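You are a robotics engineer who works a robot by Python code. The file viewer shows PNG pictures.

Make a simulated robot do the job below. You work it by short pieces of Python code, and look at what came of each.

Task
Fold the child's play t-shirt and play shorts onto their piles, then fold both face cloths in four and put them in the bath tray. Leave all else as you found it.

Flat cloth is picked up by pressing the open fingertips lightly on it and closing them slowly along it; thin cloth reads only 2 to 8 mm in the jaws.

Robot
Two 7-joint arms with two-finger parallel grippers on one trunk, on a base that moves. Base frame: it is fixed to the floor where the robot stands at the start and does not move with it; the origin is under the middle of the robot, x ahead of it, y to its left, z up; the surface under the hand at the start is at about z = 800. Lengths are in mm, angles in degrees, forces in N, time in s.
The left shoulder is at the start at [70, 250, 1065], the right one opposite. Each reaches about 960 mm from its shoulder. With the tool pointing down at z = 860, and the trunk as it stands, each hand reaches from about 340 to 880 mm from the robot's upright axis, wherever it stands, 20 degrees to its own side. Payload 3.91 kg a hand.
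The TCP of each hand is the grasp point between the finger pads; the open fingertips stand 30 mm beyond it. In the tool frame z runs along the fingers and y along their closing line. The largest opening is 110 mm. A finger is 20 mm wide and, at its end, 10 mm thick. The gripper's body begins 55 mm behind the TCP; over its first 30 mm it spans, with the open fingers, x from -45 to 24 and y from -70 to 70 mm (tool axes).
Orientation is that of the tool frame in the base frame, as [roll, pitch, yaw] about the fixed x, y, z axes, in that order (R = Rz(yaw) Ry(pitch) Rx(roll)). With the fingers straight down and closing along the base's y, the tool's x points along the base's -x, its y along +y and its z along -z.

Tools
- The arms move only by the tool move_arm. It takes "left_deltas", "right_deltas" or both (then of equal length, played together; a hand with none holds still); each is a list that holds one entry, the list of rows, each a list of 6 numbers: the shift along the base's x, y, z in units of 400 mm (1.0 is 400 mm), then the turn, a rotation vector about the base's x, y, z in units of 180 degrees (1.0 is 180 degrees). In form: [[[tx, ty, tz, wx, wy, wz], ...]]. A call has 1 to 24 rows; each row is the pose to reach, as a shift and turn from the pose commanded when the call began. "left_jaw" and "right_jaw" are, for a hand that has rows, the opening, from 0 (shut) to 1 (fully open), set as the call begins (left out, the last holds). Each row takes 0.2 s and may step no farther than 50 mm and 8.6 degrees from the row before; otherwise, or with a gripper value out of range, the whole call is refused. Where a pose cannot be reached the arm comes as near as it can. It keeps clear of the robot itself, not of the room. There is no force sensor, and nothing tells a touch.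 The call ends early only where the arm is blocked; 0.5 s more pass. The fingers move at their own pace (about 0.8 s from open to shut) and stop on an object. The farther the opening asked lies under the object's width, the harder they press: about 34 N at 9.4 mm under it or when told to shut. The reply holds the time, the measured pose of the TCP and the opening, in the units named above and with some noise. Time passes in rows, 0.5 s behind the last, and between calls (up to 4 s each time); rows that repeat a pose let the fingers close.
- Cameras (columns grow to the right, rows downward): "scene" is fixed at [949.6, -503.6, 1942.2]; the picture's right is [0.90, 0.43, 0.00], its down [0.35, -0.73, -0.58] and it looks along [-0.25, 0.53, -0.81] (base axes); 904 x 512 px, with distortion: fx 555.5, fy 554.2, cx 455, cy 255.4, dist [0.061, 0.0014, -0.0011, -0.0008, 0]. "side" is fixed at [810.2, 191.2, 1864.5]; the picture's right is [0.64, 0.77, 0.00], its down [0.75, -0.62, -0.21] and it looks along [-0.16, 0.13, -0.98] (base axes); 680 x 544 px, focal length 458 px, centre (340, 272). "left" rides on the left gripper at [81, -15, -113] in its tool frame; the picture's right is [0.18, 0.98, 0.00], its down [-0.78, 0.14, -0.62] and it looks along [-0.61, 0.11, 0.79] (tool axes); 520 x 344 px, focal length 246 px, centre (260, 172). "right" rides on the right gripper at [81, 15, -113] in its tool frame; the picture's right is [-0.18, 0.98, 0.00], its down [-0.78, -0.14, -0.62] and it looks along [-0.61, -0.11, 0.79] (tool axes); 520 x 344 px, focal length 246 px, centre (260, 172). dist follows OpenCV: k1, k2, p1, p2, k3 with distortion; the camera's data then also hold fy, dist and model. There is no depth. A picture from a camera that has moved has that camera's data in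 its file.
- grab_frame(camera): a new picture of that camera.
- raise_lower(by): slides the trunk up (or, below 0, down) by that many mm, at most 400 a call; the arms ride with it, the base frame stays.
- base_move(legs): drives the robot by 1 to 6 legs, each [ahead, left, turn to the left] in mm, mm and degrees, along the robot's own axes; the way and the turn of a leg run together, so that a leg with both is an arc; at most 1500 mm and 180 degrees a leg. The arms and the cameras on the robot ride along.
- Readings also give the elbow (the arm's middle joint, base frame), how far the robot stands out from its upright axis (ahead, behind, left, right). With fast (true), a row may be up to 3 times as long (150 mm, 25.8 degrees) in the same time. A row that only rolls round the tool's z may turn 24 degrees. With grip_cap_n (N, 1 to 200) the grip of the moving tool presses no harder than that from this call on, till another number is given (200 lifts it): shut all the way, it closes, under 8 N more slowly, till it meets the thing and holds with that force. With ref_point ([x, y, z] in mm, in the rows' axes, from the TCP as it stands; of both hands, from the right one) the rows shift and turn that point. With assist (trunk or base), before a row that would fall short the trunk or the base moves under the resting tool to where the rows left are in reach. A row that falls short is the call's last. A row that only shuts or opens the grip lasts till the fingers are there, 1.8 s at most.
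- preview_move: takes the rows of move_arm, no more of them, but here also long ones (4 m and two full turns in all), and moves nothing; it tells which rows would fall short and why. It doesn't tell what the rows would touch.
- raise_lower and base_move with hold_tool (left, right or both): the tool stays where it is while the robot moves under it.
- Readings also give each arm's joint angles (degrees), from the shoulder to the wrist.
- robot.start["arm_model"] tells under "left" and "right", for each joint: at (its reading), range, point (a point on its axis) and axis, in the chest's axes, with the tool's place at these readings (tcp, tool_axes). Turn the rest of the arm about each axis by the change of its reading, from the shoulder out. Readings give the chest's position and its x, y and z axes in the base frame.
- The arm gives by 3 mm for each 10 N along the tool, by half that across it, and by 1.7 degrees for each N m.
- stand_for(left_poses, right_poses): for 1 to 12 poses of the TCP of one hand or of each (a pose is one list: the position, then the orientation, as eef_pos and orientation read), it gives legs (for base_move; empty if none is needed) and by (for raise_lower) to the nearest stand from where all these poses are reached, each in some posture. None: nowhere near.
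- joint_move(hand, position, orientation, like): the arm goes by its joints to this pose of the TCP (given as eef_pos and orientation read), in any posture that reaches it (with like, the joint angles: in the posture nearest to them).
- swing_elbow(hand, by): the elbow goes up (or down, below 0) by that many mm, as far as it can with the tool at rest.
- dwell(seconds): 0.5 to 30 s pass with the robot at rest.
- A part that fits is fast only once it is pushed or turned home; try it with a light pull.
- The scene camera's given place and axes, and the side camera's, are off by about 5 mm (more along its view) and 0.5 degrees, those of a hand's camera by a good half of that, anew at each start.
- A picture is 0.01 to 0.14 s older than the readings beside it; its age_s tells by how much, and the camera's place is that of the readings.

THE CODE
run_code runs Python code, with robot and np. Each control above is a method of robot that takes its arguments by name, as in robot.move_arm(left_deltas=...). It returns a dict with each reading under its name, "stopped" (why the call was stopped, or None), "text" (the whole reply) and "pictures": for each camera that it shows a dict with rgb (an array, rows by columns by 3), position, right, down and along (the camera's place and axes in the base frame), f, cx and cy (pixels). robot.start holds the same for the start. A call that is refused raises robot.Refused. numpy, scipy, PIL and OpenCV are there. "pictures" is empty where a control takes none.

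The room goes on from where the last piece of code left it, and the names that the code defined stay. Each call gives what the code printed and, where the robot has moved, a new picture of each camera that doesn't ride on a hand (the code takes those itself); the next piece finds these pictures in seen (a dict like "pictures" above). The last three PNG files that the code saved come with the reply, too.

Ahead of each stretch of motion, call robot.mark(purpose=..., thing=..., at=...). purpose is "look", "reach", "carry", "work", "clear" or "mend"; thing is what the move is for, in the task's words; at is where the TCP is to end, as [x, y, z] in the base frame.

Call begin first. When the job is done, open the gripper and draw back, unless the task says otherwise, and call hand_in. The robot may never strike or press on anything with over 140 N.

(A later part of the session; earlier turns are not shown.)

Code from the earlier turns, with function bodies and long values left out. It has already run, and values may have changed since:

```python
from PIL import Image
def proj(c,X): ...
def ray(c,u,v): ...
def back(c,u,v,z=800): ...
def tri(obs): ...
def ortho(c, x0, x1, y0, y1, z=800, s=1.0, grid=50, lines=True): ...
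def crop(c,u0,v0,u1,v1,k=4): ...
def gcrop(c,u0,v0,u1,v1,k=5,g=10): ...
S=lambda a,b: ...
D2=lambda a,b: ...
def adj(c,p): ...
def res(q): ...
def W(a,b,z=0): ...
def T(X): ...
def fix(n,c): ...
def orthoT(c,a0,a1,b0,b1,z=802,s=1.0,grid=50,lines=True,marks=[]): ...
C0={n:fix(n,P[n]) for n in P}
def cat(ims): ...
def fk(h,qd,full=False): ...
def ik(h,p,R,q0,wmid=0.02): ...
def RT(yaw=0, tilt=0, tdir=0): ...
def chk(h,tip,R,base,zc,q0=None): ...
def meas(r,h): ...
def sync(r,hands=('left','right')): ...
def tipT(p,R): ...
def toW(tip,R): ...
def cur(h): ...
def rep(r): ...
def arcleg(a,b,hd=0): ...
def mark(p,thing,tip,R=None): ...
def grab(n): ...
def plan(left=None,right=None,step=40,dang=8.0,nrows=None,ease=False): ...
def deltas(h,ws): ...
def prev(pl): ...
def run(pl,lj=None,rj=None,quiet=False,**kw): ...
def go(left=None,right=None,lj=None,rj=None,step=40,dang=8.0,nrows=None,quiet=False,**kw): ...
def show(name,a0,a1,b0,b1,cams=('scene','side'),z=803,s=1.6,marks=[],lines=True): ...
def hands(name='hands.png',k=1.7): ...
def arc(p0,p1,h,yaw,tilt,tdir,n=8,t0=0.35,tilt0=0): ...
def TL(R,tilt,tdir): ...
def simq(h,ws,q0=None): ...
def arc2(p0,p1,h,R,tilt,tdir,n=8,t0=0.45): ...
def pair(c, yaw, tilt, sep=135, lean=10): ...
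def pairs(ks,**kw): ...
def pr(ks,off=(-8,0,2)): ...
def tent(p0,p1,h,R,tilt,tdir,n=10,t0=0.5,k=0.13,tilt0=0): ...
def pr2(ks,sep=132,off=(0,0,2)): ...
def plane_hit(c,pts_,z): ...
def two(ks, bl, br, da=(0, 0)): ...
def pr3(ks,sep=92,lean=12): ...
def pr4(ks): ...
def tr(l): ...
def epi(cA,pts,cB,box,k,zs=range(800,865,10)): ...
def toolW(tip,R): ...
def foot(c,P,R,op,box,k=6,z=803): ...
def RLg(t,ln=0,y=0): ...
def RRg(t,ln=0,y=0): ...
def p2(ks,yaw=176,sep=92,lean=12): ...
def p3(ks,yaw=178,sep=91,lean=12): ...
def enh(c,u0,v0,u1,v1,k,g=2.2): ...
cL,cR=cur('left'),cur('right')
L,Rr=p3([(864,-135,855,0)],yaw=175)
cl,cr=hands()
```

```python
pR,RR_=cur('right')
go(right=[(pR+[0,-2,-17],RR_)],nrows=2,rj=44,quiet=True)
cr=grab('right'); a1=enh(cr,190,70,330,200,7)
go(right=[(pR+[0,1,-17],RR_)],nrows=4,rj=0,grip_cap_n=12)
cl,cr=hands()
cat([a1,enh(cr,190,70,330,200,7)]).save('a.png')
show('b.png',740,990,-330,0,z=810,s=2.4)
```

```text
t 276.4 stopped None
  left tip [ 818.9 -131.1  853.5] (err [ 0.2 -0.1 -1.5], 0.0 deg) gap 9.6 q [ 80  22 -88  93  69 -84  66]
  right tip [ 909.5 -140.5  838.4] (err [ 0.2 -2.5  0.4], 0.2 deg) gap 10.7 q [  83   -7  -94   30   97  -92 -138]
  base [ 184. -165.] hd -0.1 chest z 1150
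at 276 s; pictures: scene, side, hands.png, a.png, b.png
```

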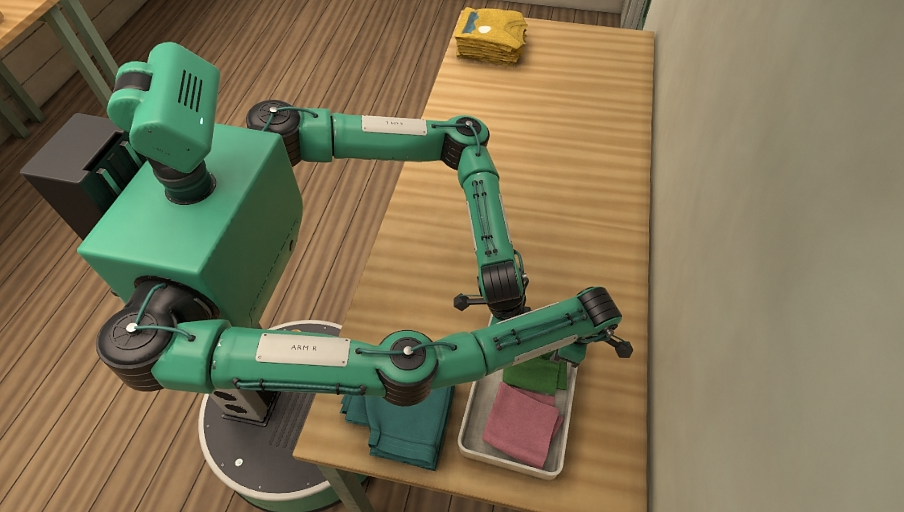

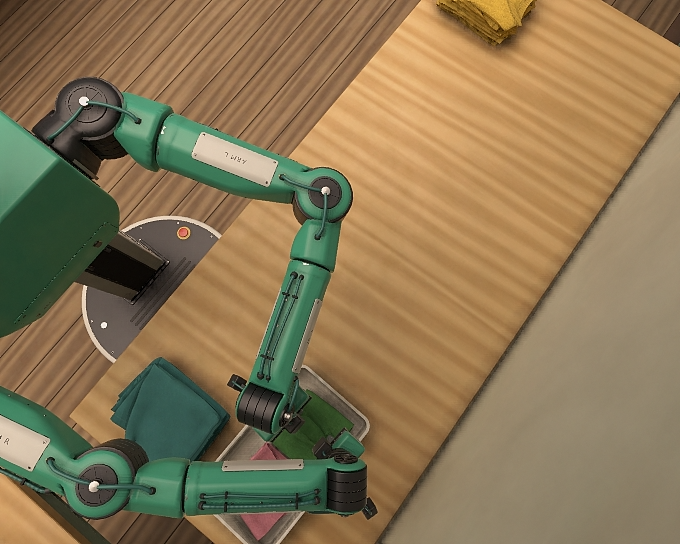

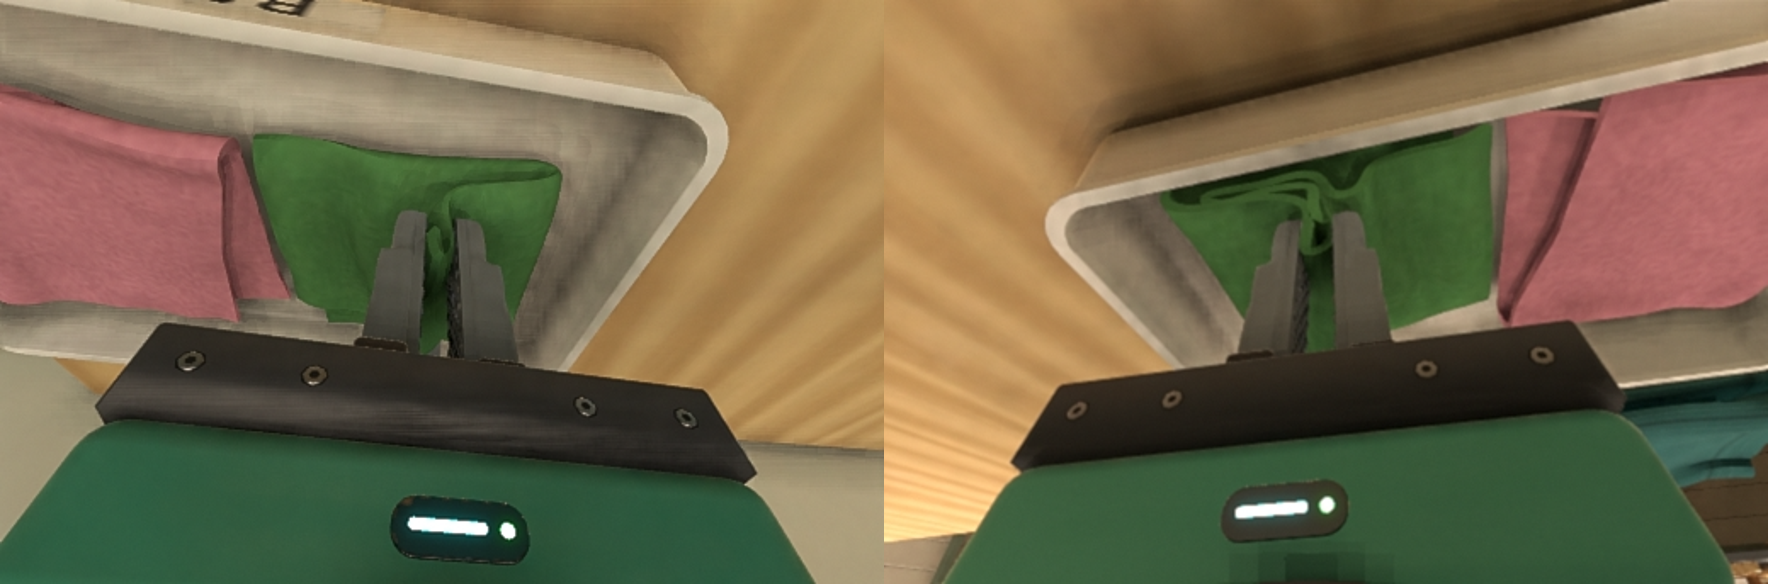

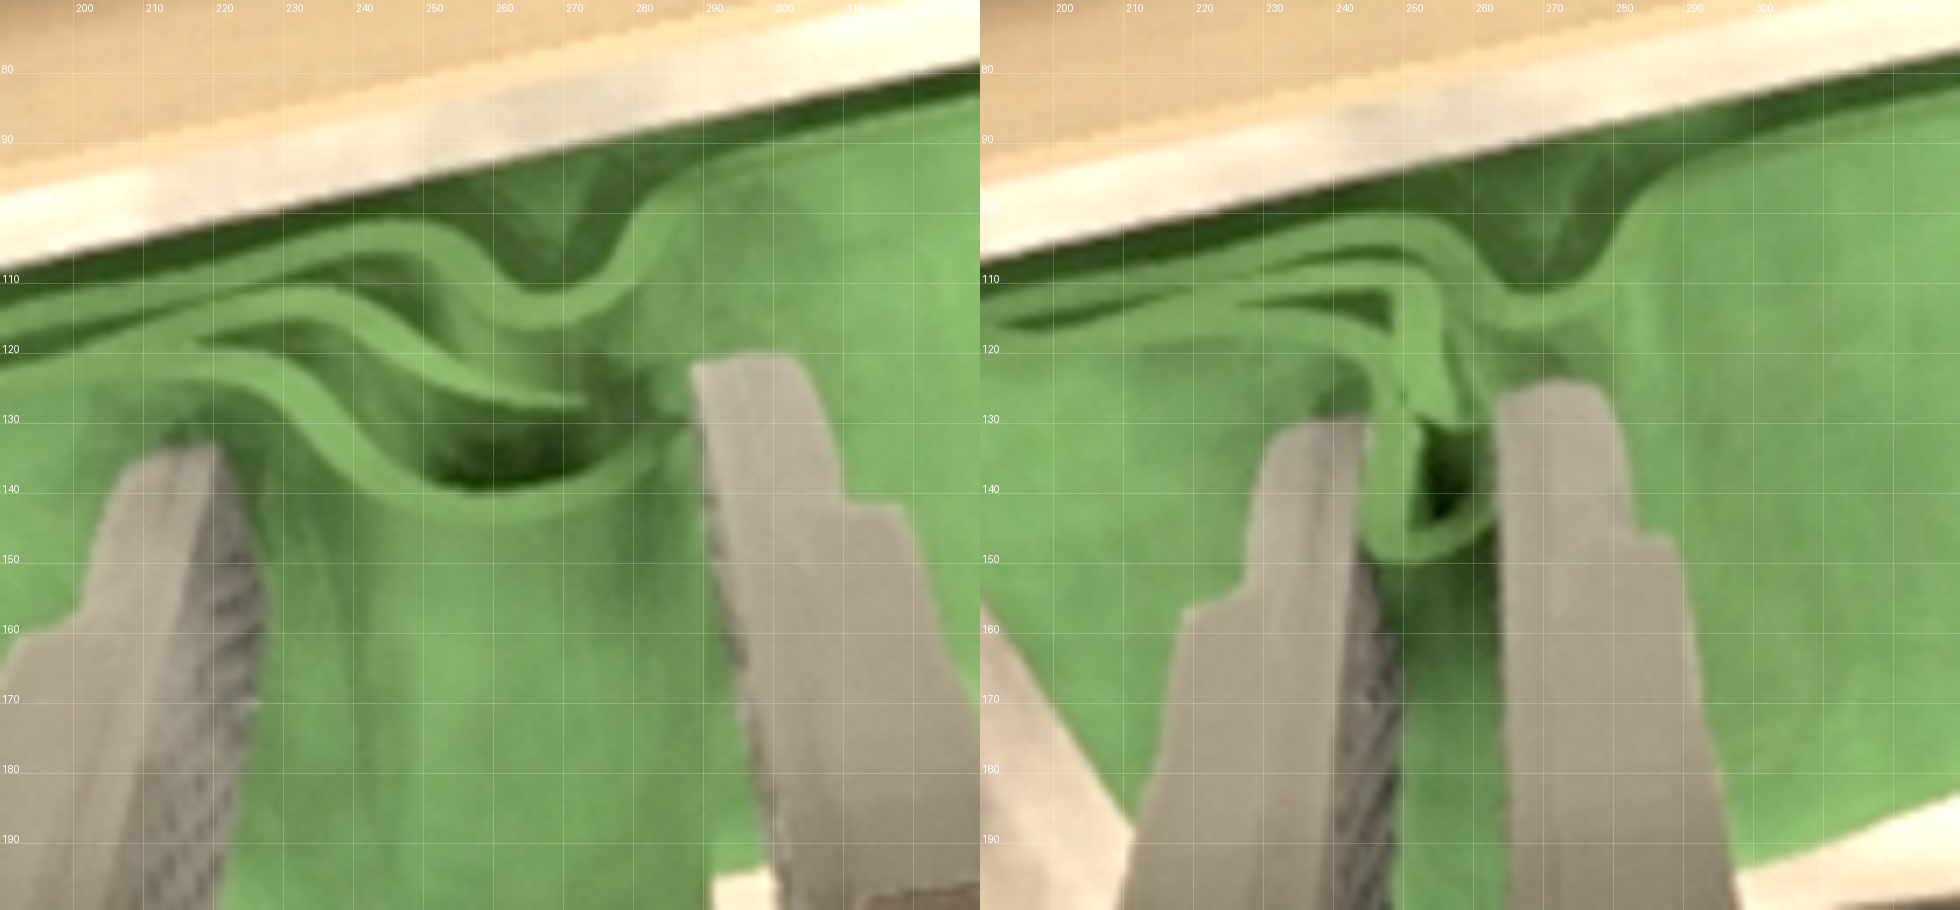

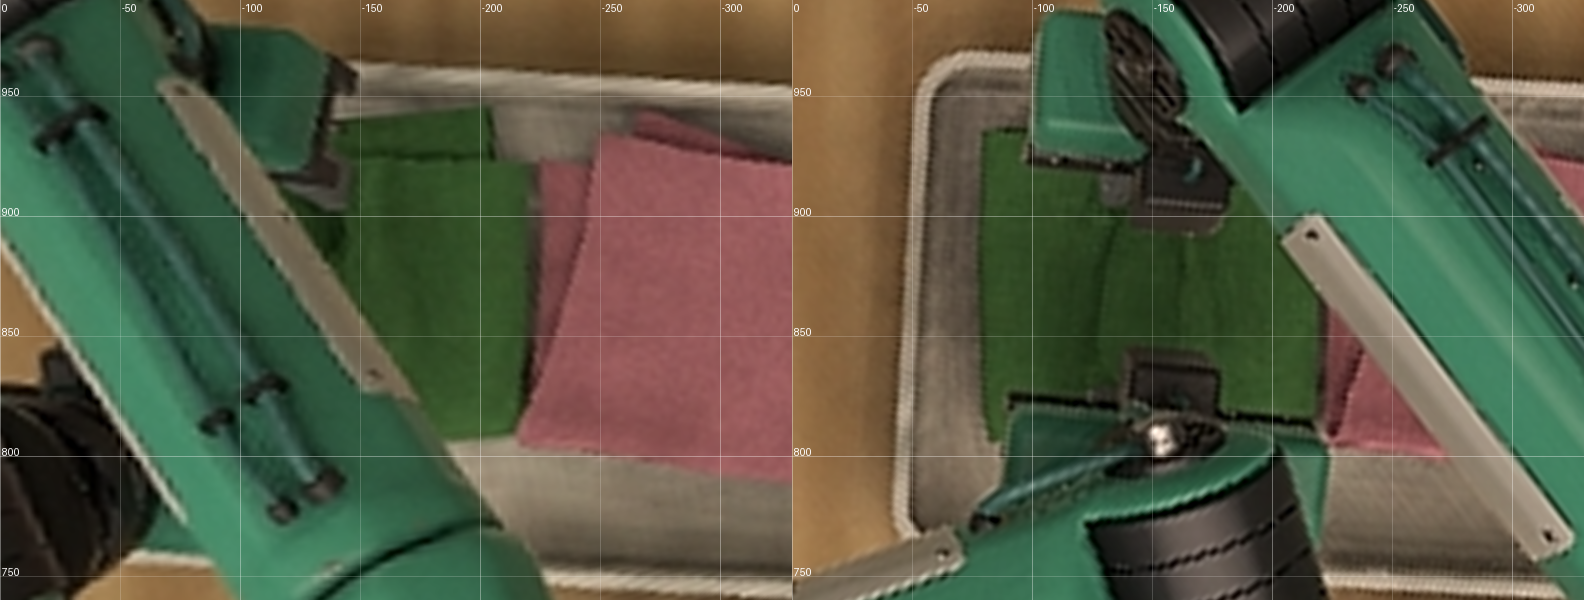

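```python
L,Rr=p3([(866,-148,852,2),(869,-168,848,4),(870,-177,842,5)],yaw=[176,177,177.5])
Rr=[(p+[0,0,-3],R) for p,R in Rr]
pl=plan(left=L,right=Rr,step=[12,14,10])
t=prev(pl)['text']; print(t[:200])
if 'every row is in reach' in t:
    mark('mend','green face cloth',L[-1][0],L[-1][1])
    run(pl,lj=0,rj=0,grip_cap_n=20)
    cl,cr=hands()
    cat([enh(cl,185,70,325,200,7),enh(cr,190,70,330,200,7)]).save('a.png')
    show('b.png',740,990,-330,0,z=810,s=2.4)
```

```text
5 rows: every row is in reach
every row is in reach
t 277.9 stopped None
  left tip [ 824.3 -174.8  842.5] (err [-0.2  0.2  0.5], 0.3 deg) gap 8.8 q [ 78  18 -86  89  69 -80  69]
  right tip [ 917.3 -178.2  840. ] (err [1.8 0.8 1. ], 0.1 deg) gap 8.9 q [  85   -6  -99   29   98  -94 -142]
  base [ 184. -165.] hd -0.1 chest z 1149
at 278 s; pictures: scene, side, hands.png, a.png, b.png
```

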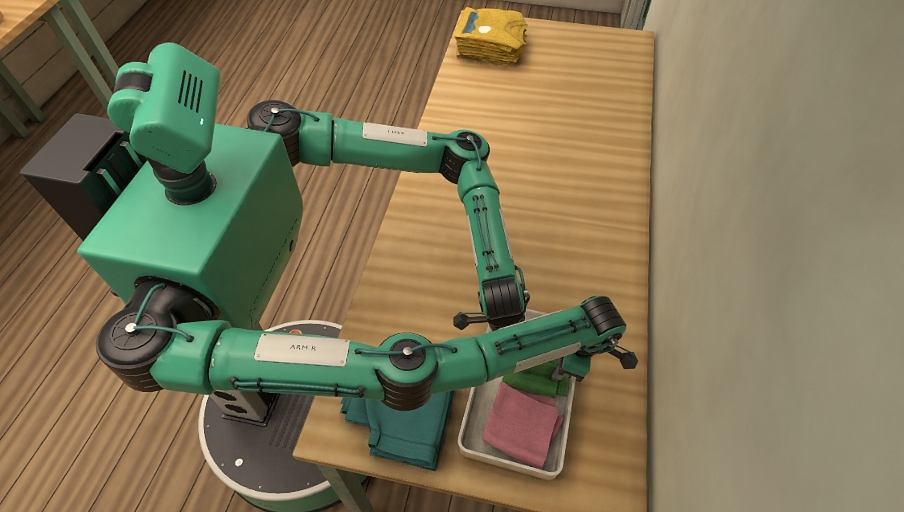

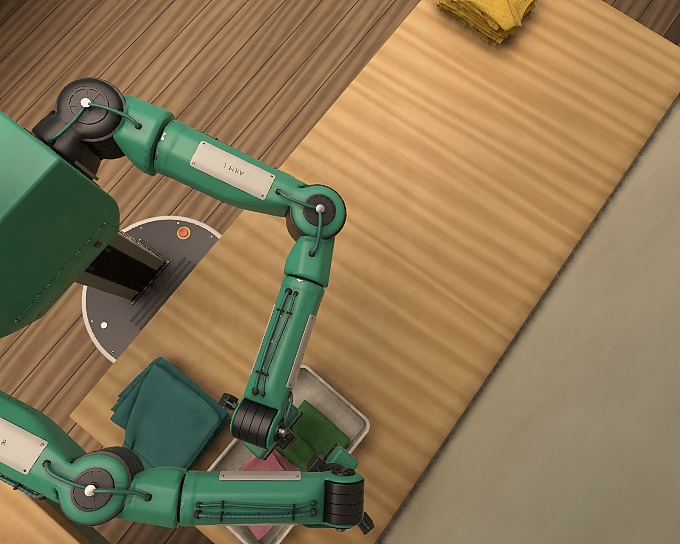

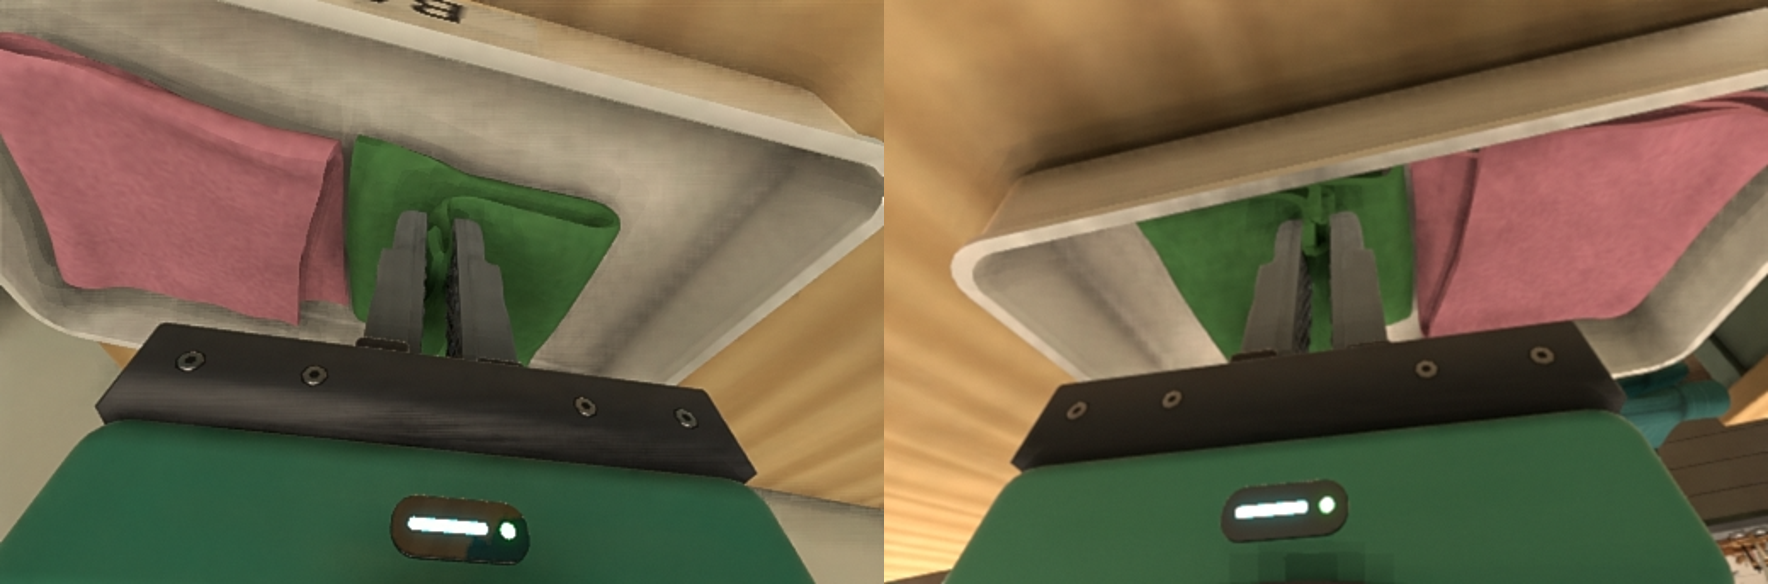

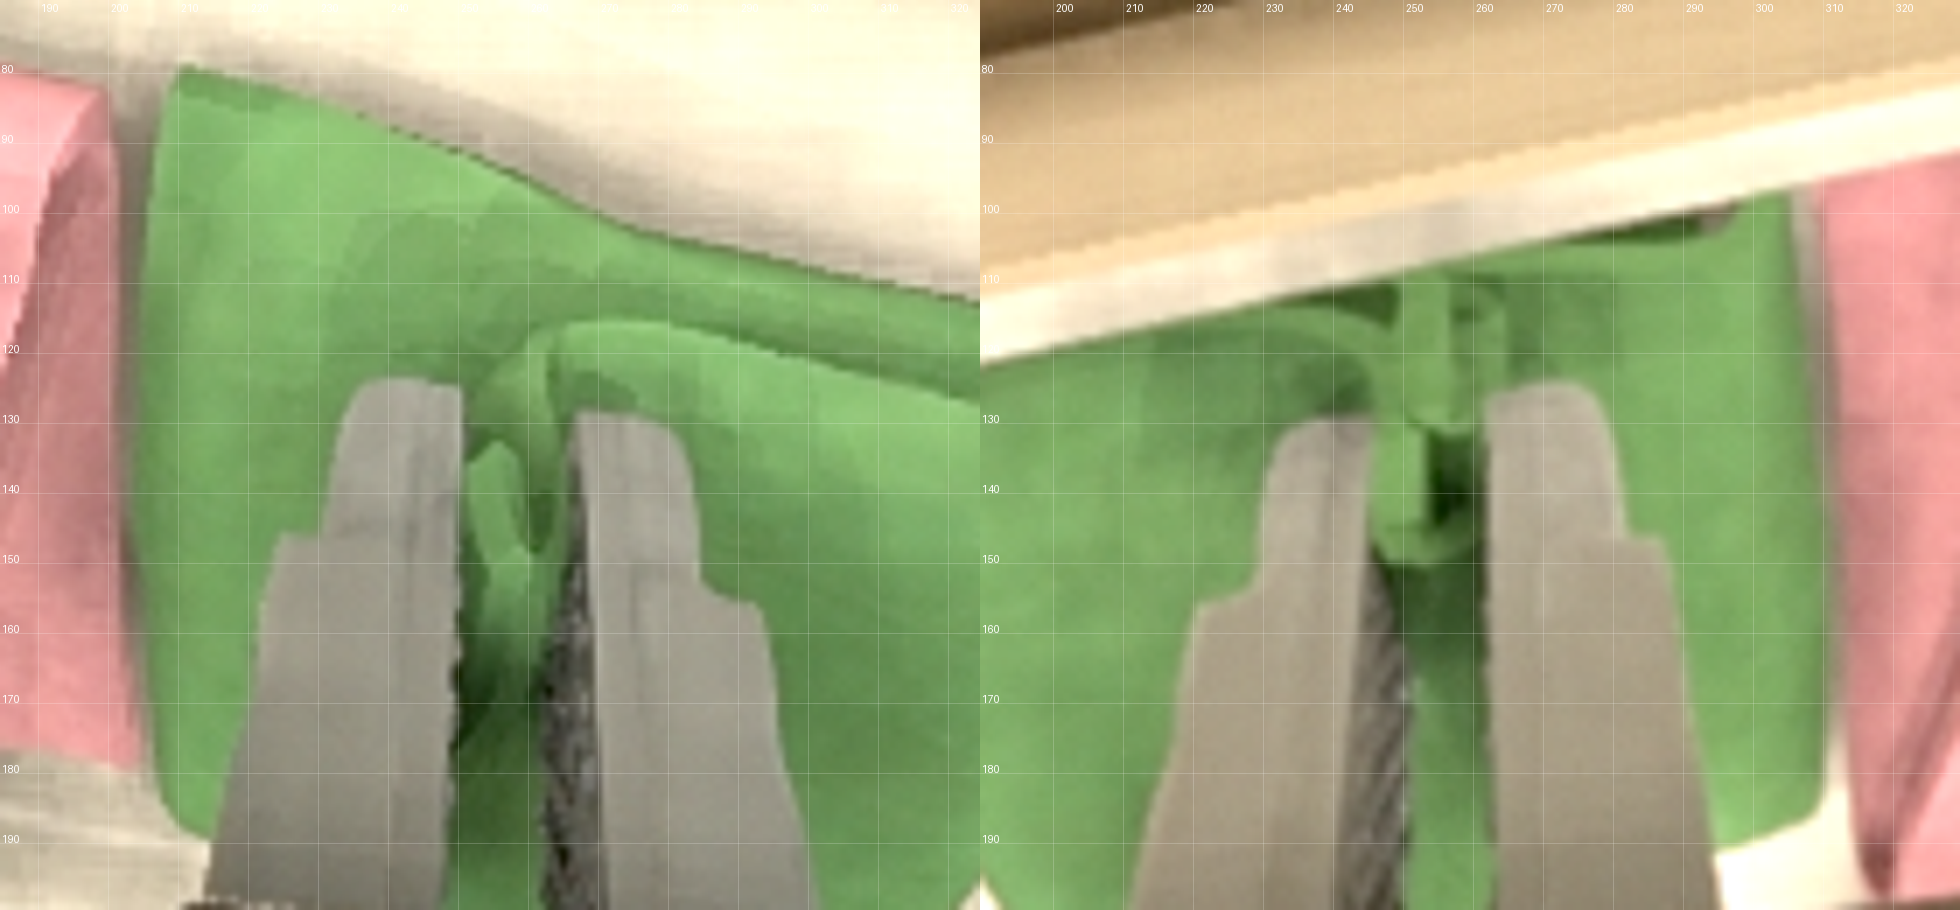

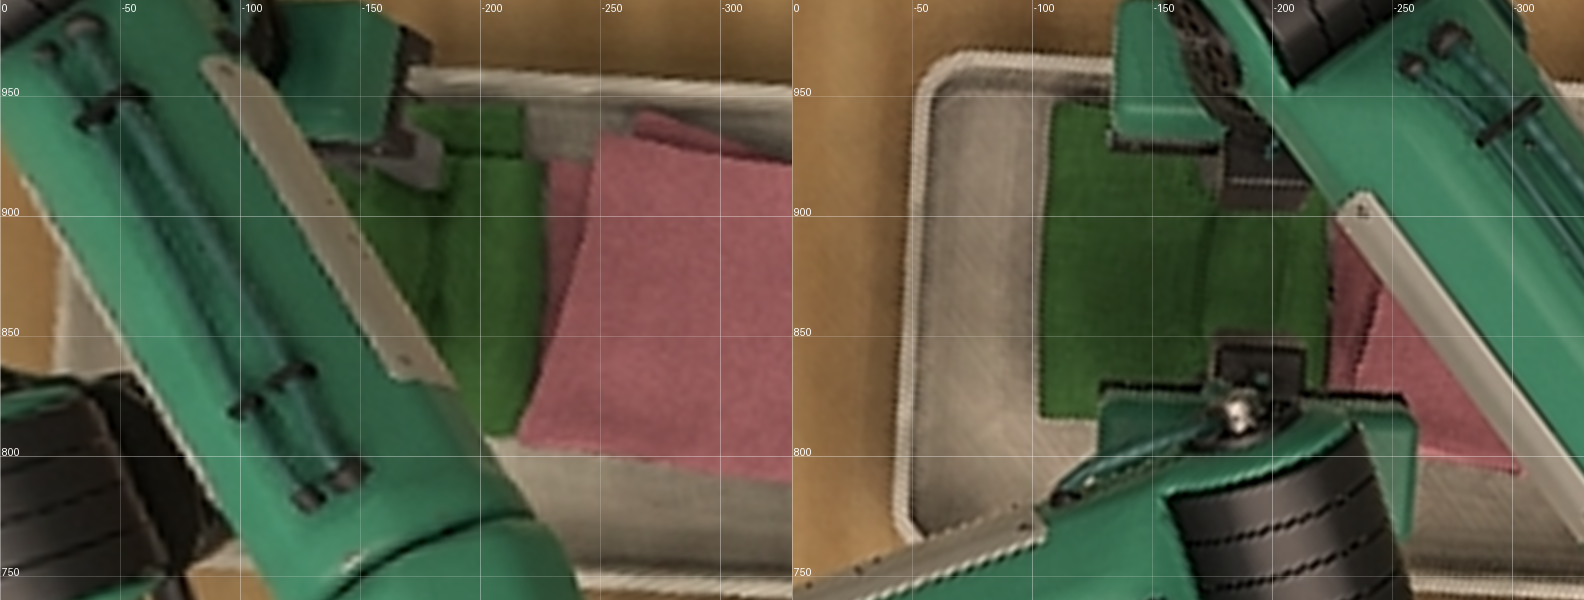

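```python
L,Rr=p3([(870,-190,842,5),(870,-195,852,4),(868,-195,895,0)],yaw=177.5)
pl=plan(left=L,right=Rr,step=[8,9,20])
t=prev(pl)['text']; print(t[:200])
if 'every row is in reach' in t:
    mark('clear','green face cloth',L[-1][0],L[-1][1])
    run(pl,lj=58,rj=58,grip_cap_n=30)
    cl,cr=hands()
    cat([enh(cl,170,30,380,200,4),enh(cr,150,30,360,200,4)]).save('a.png')
    show('b.png',740,990,-330,0,z=816,s=2.4)
```

```text
6 rows: every row is in reach
every row is in reach
t 279.7 stopped None
  left tip [ 821.7 -194.5  894.7] (err [-0.9 -1.5 -0.3], 0.2 deg) gap 58.0 q [ 83  14 -86  87  71 -88  71]
  right tip [ 914.7 -198.7  893.3] (err [ 1.3 -1.7 -1.7], 0.3 deg) gap 58.1 q [  88    2  -94   40  100  -95 -140]
  base [ 184. -165.] hd -0.1 chest z 1150
at 280 s; pictures: scene, side, hands.png, a.png, b.png
```

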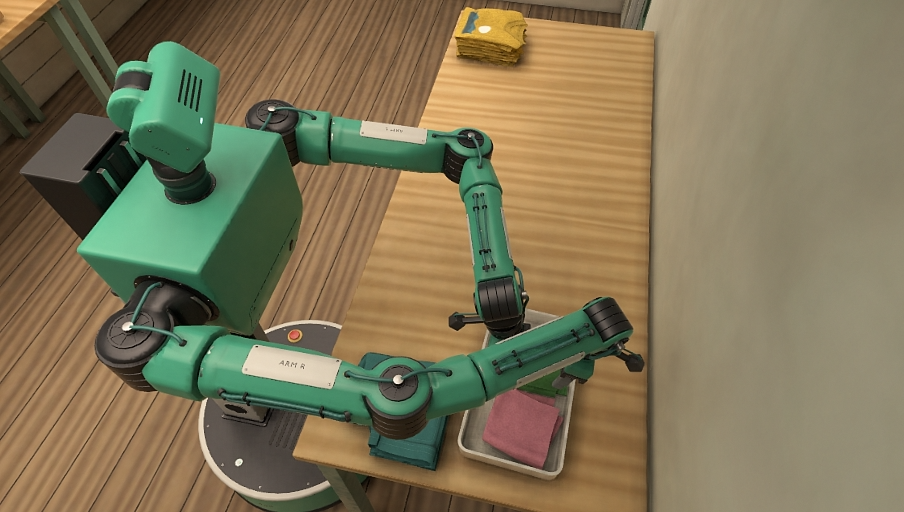

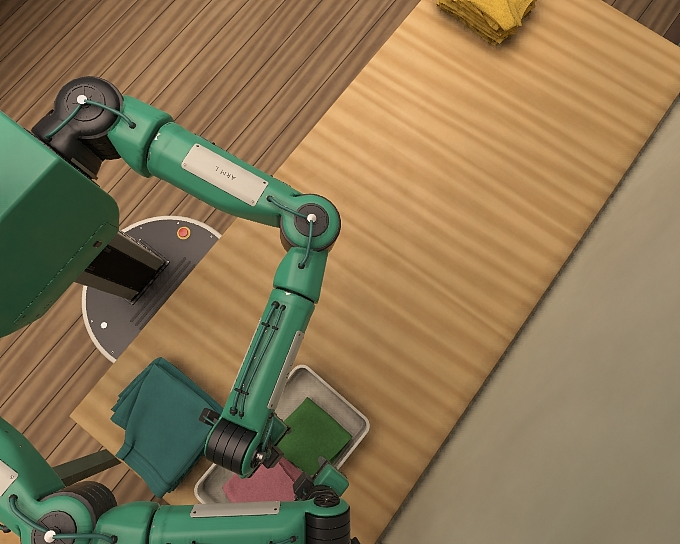

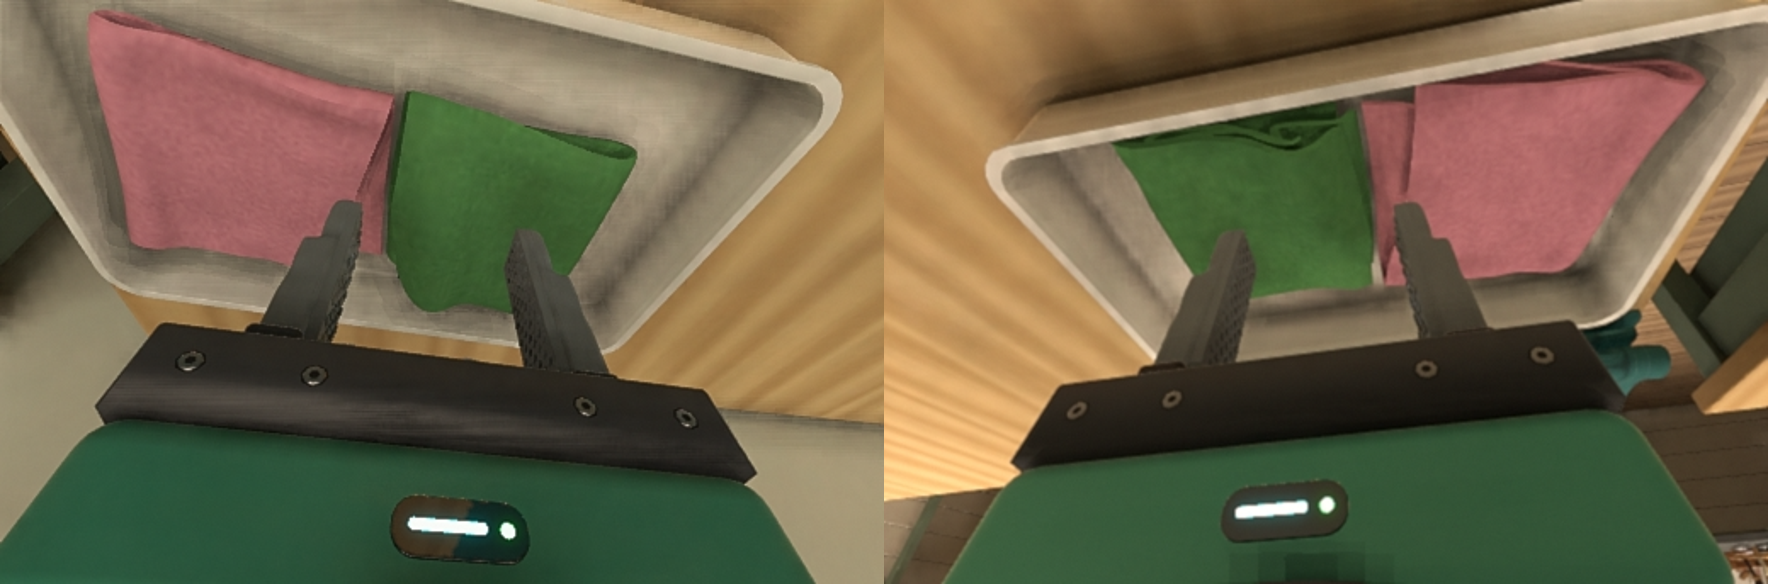

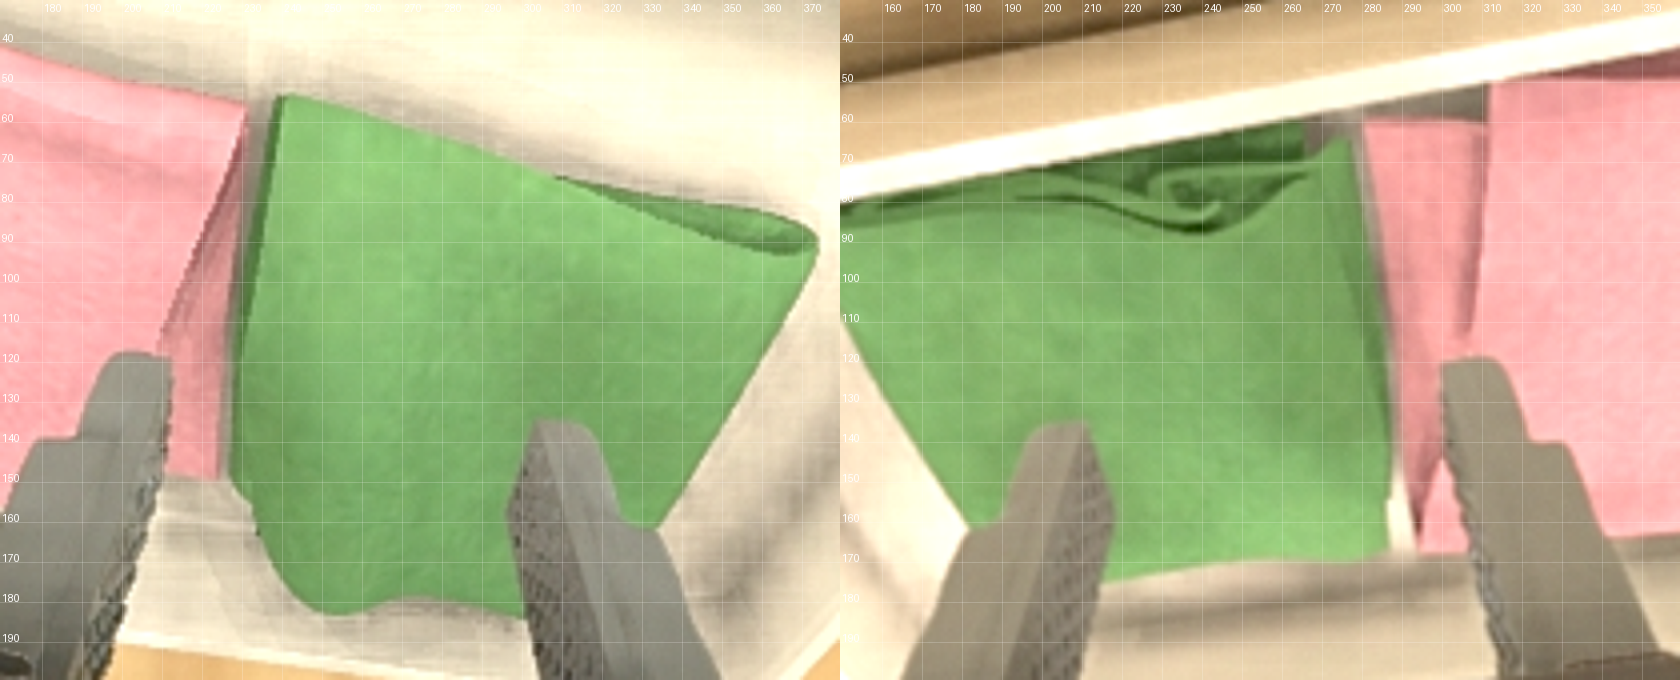

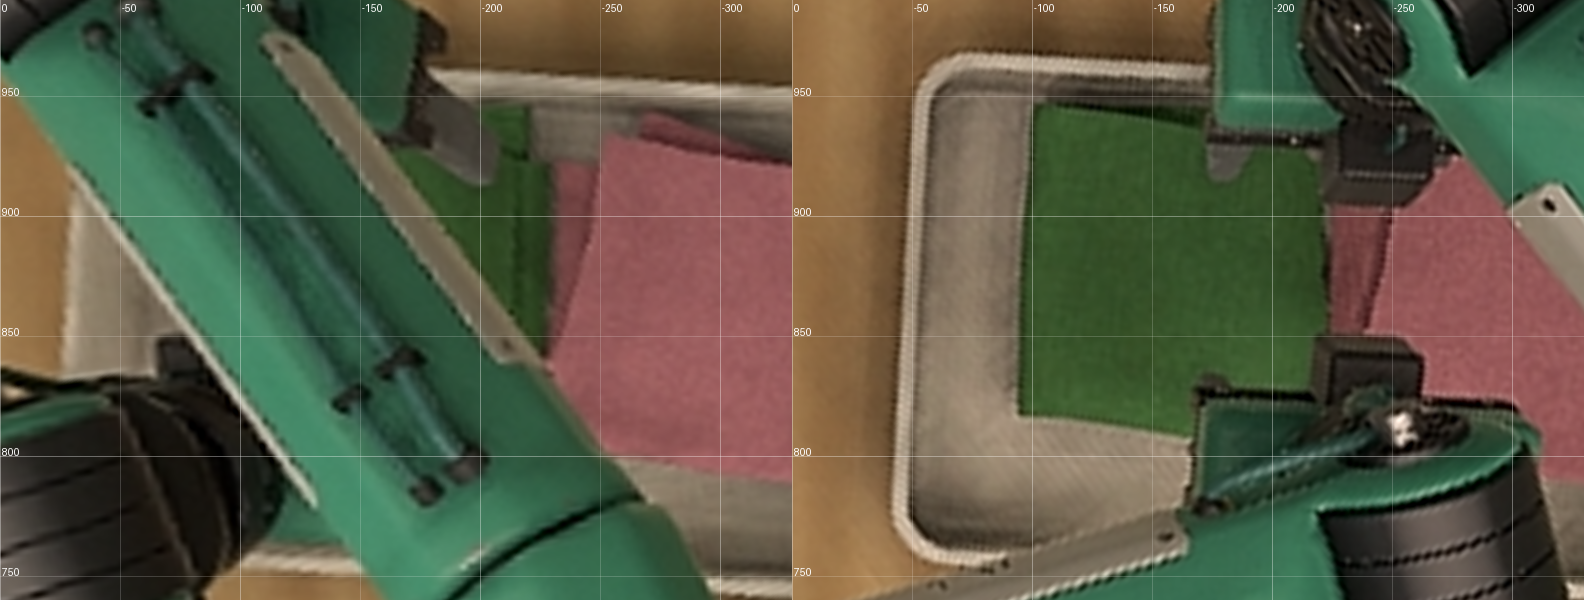

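```python
L=[((800,-175,950),TL(RT(-5),8,0)),((720,-60,1000),RT(-15)),((640,70,1020),RT(-25))]
Rr=[((900,-225,950),TL(RT(170),8,180)),((790,-330,1000),RT(140)),((660,-440,1020),RT(105))]
pl=plan(left=L,right=Rr,step=[30,44,44])
t=prev(pl)['text']; print(t[:200])
if 'every row is in reach' in t:
    mark('clear','green face cloth',L[-1][0],L[-1][1])
    run(pl,lj=110,rj=110)
    cl,cr=hands()
    show('a.png',730,990,-420,-20,z=816,s=2.3)
    cs=grab('side');cc=grab('scene')
    cat([gcrop(cc,435,0,545,80,8),gcrop(cs,425,0,555,80,7)]).save('b.png')
```

```text
11 rows: every row is in reach
every row is in reach
t 283.0 stopped None
  left tip [ 642.2   66.4 1020. ] (err [ 2.2 -3.6  0. ], 0.2 deg) gap 110.0 q [  92   55  -76  125   99 -102   46]
  right tip [ 658.7 -437.8 1019.4] (err [-1.3  2.2 -0.6], 0.1 deg) gap 109.9 q [106  60 -94 121 102 -94 -44]
  base [ 184. -165.] hd -0.1 chest z 1150
at 283 s; pictures: scene, side, hands.png, a.png, b.png
```

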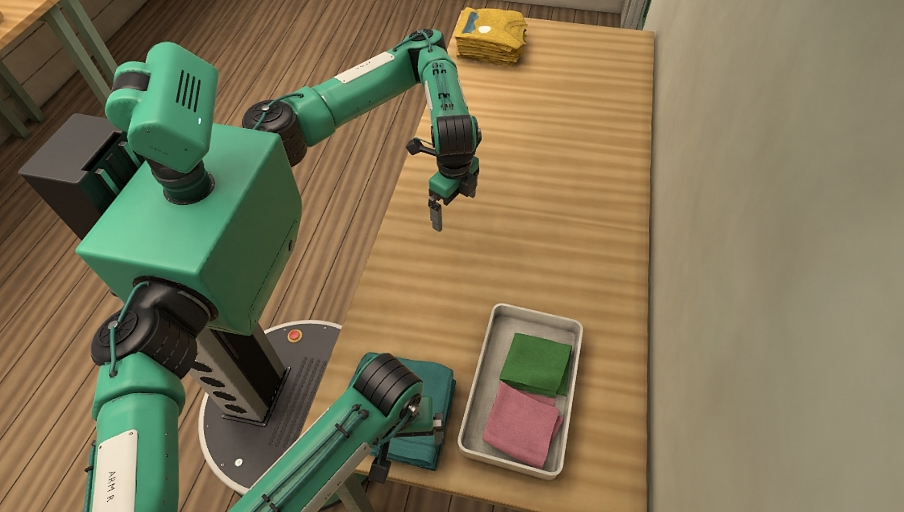

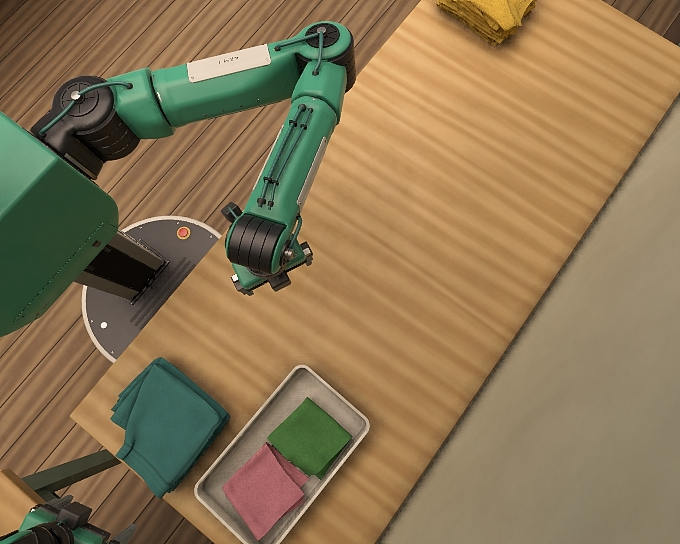

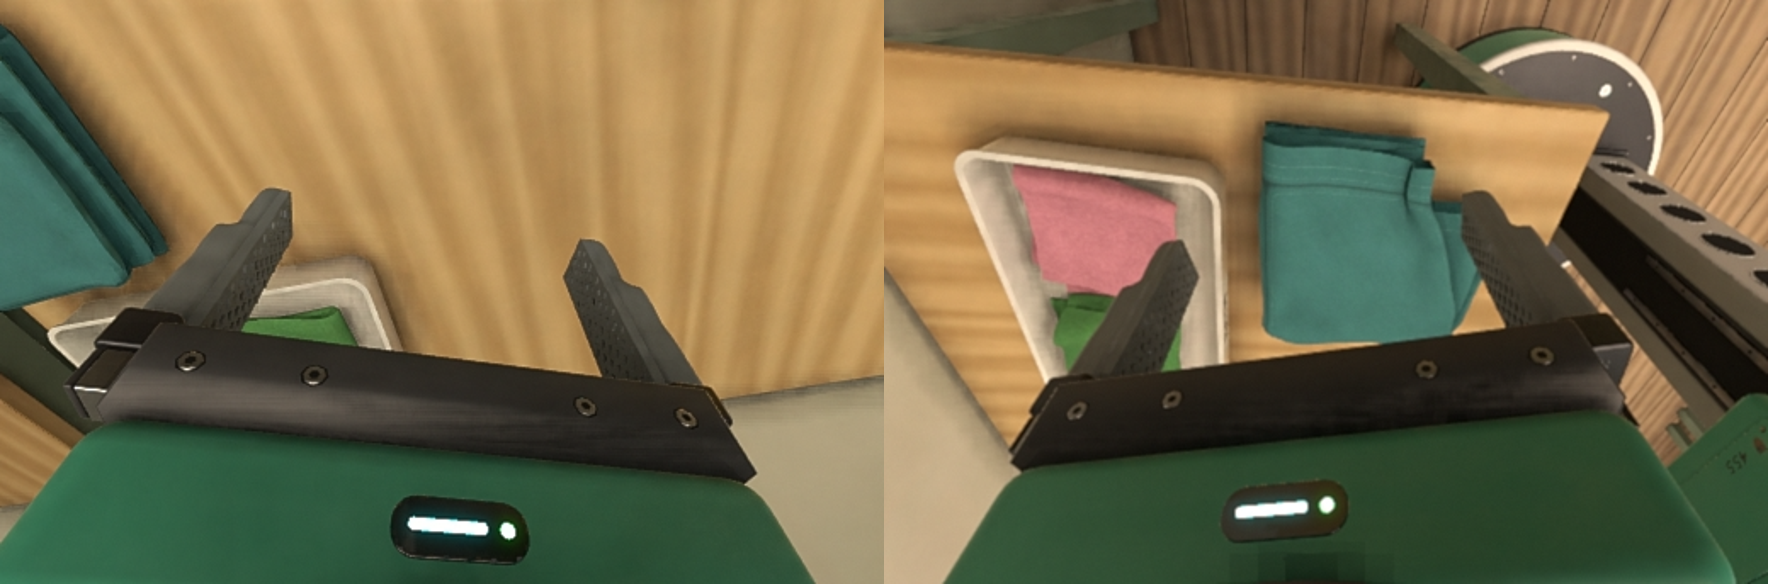

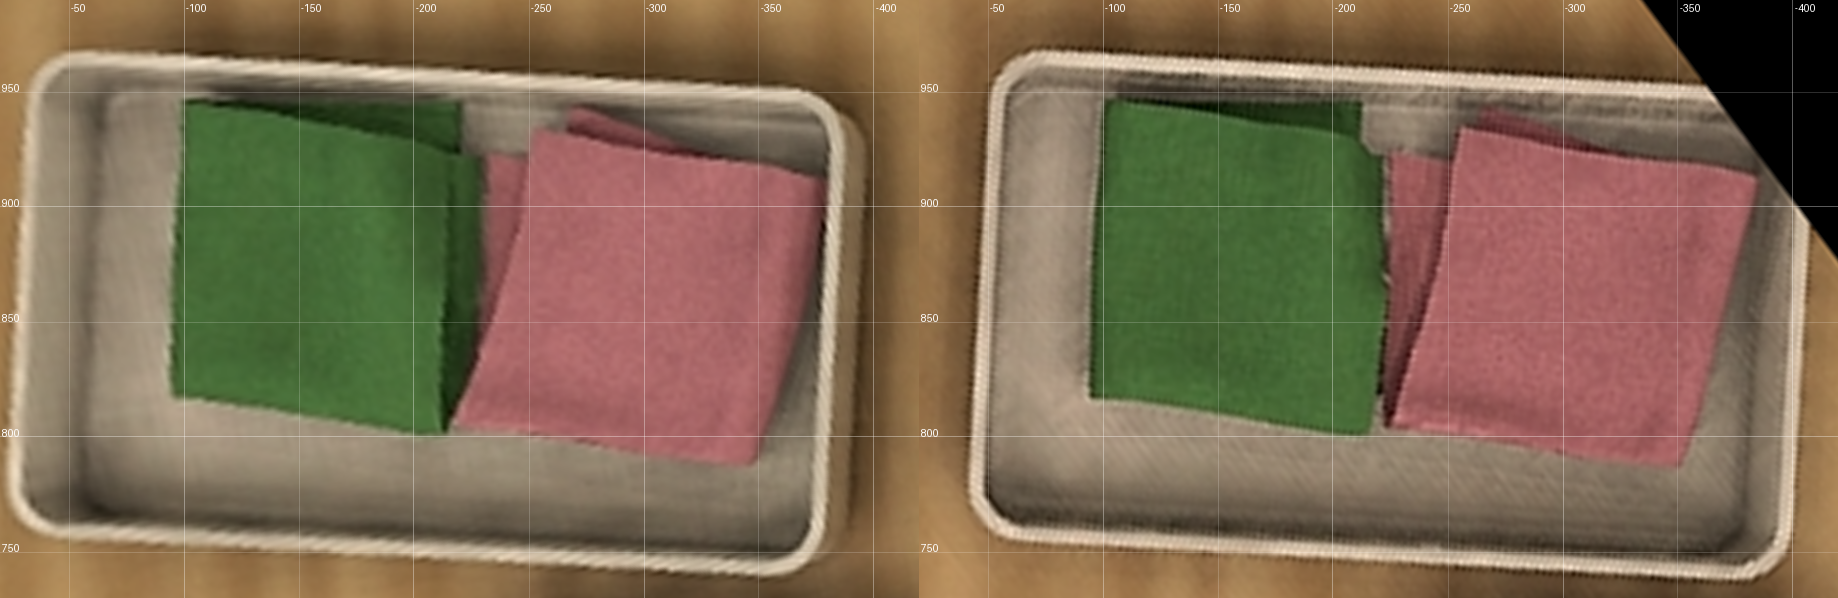

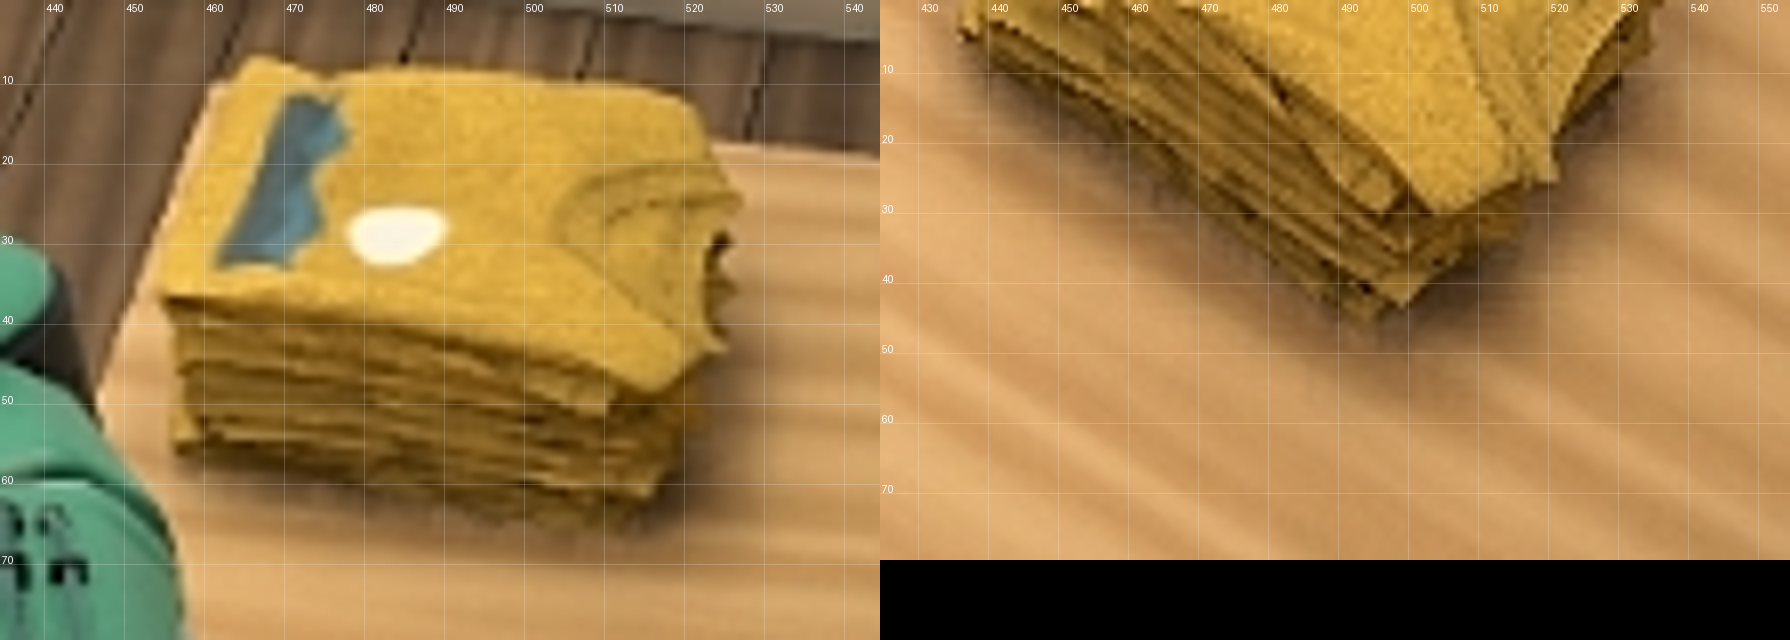

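```python
cat([Image.fromarray(C0['scene']['rgb']),Image.fromarray(cc['rgb'])]).save('a.png')
cat([orthoT(C0['side'],430,1000,-470,0,z=845,s=1.5),orthoT(cs,430,1000,-470,0,z=845,s=1.5)]).save('b.png')
```

```text
at 283 s; pictures: a.png, b.png
```

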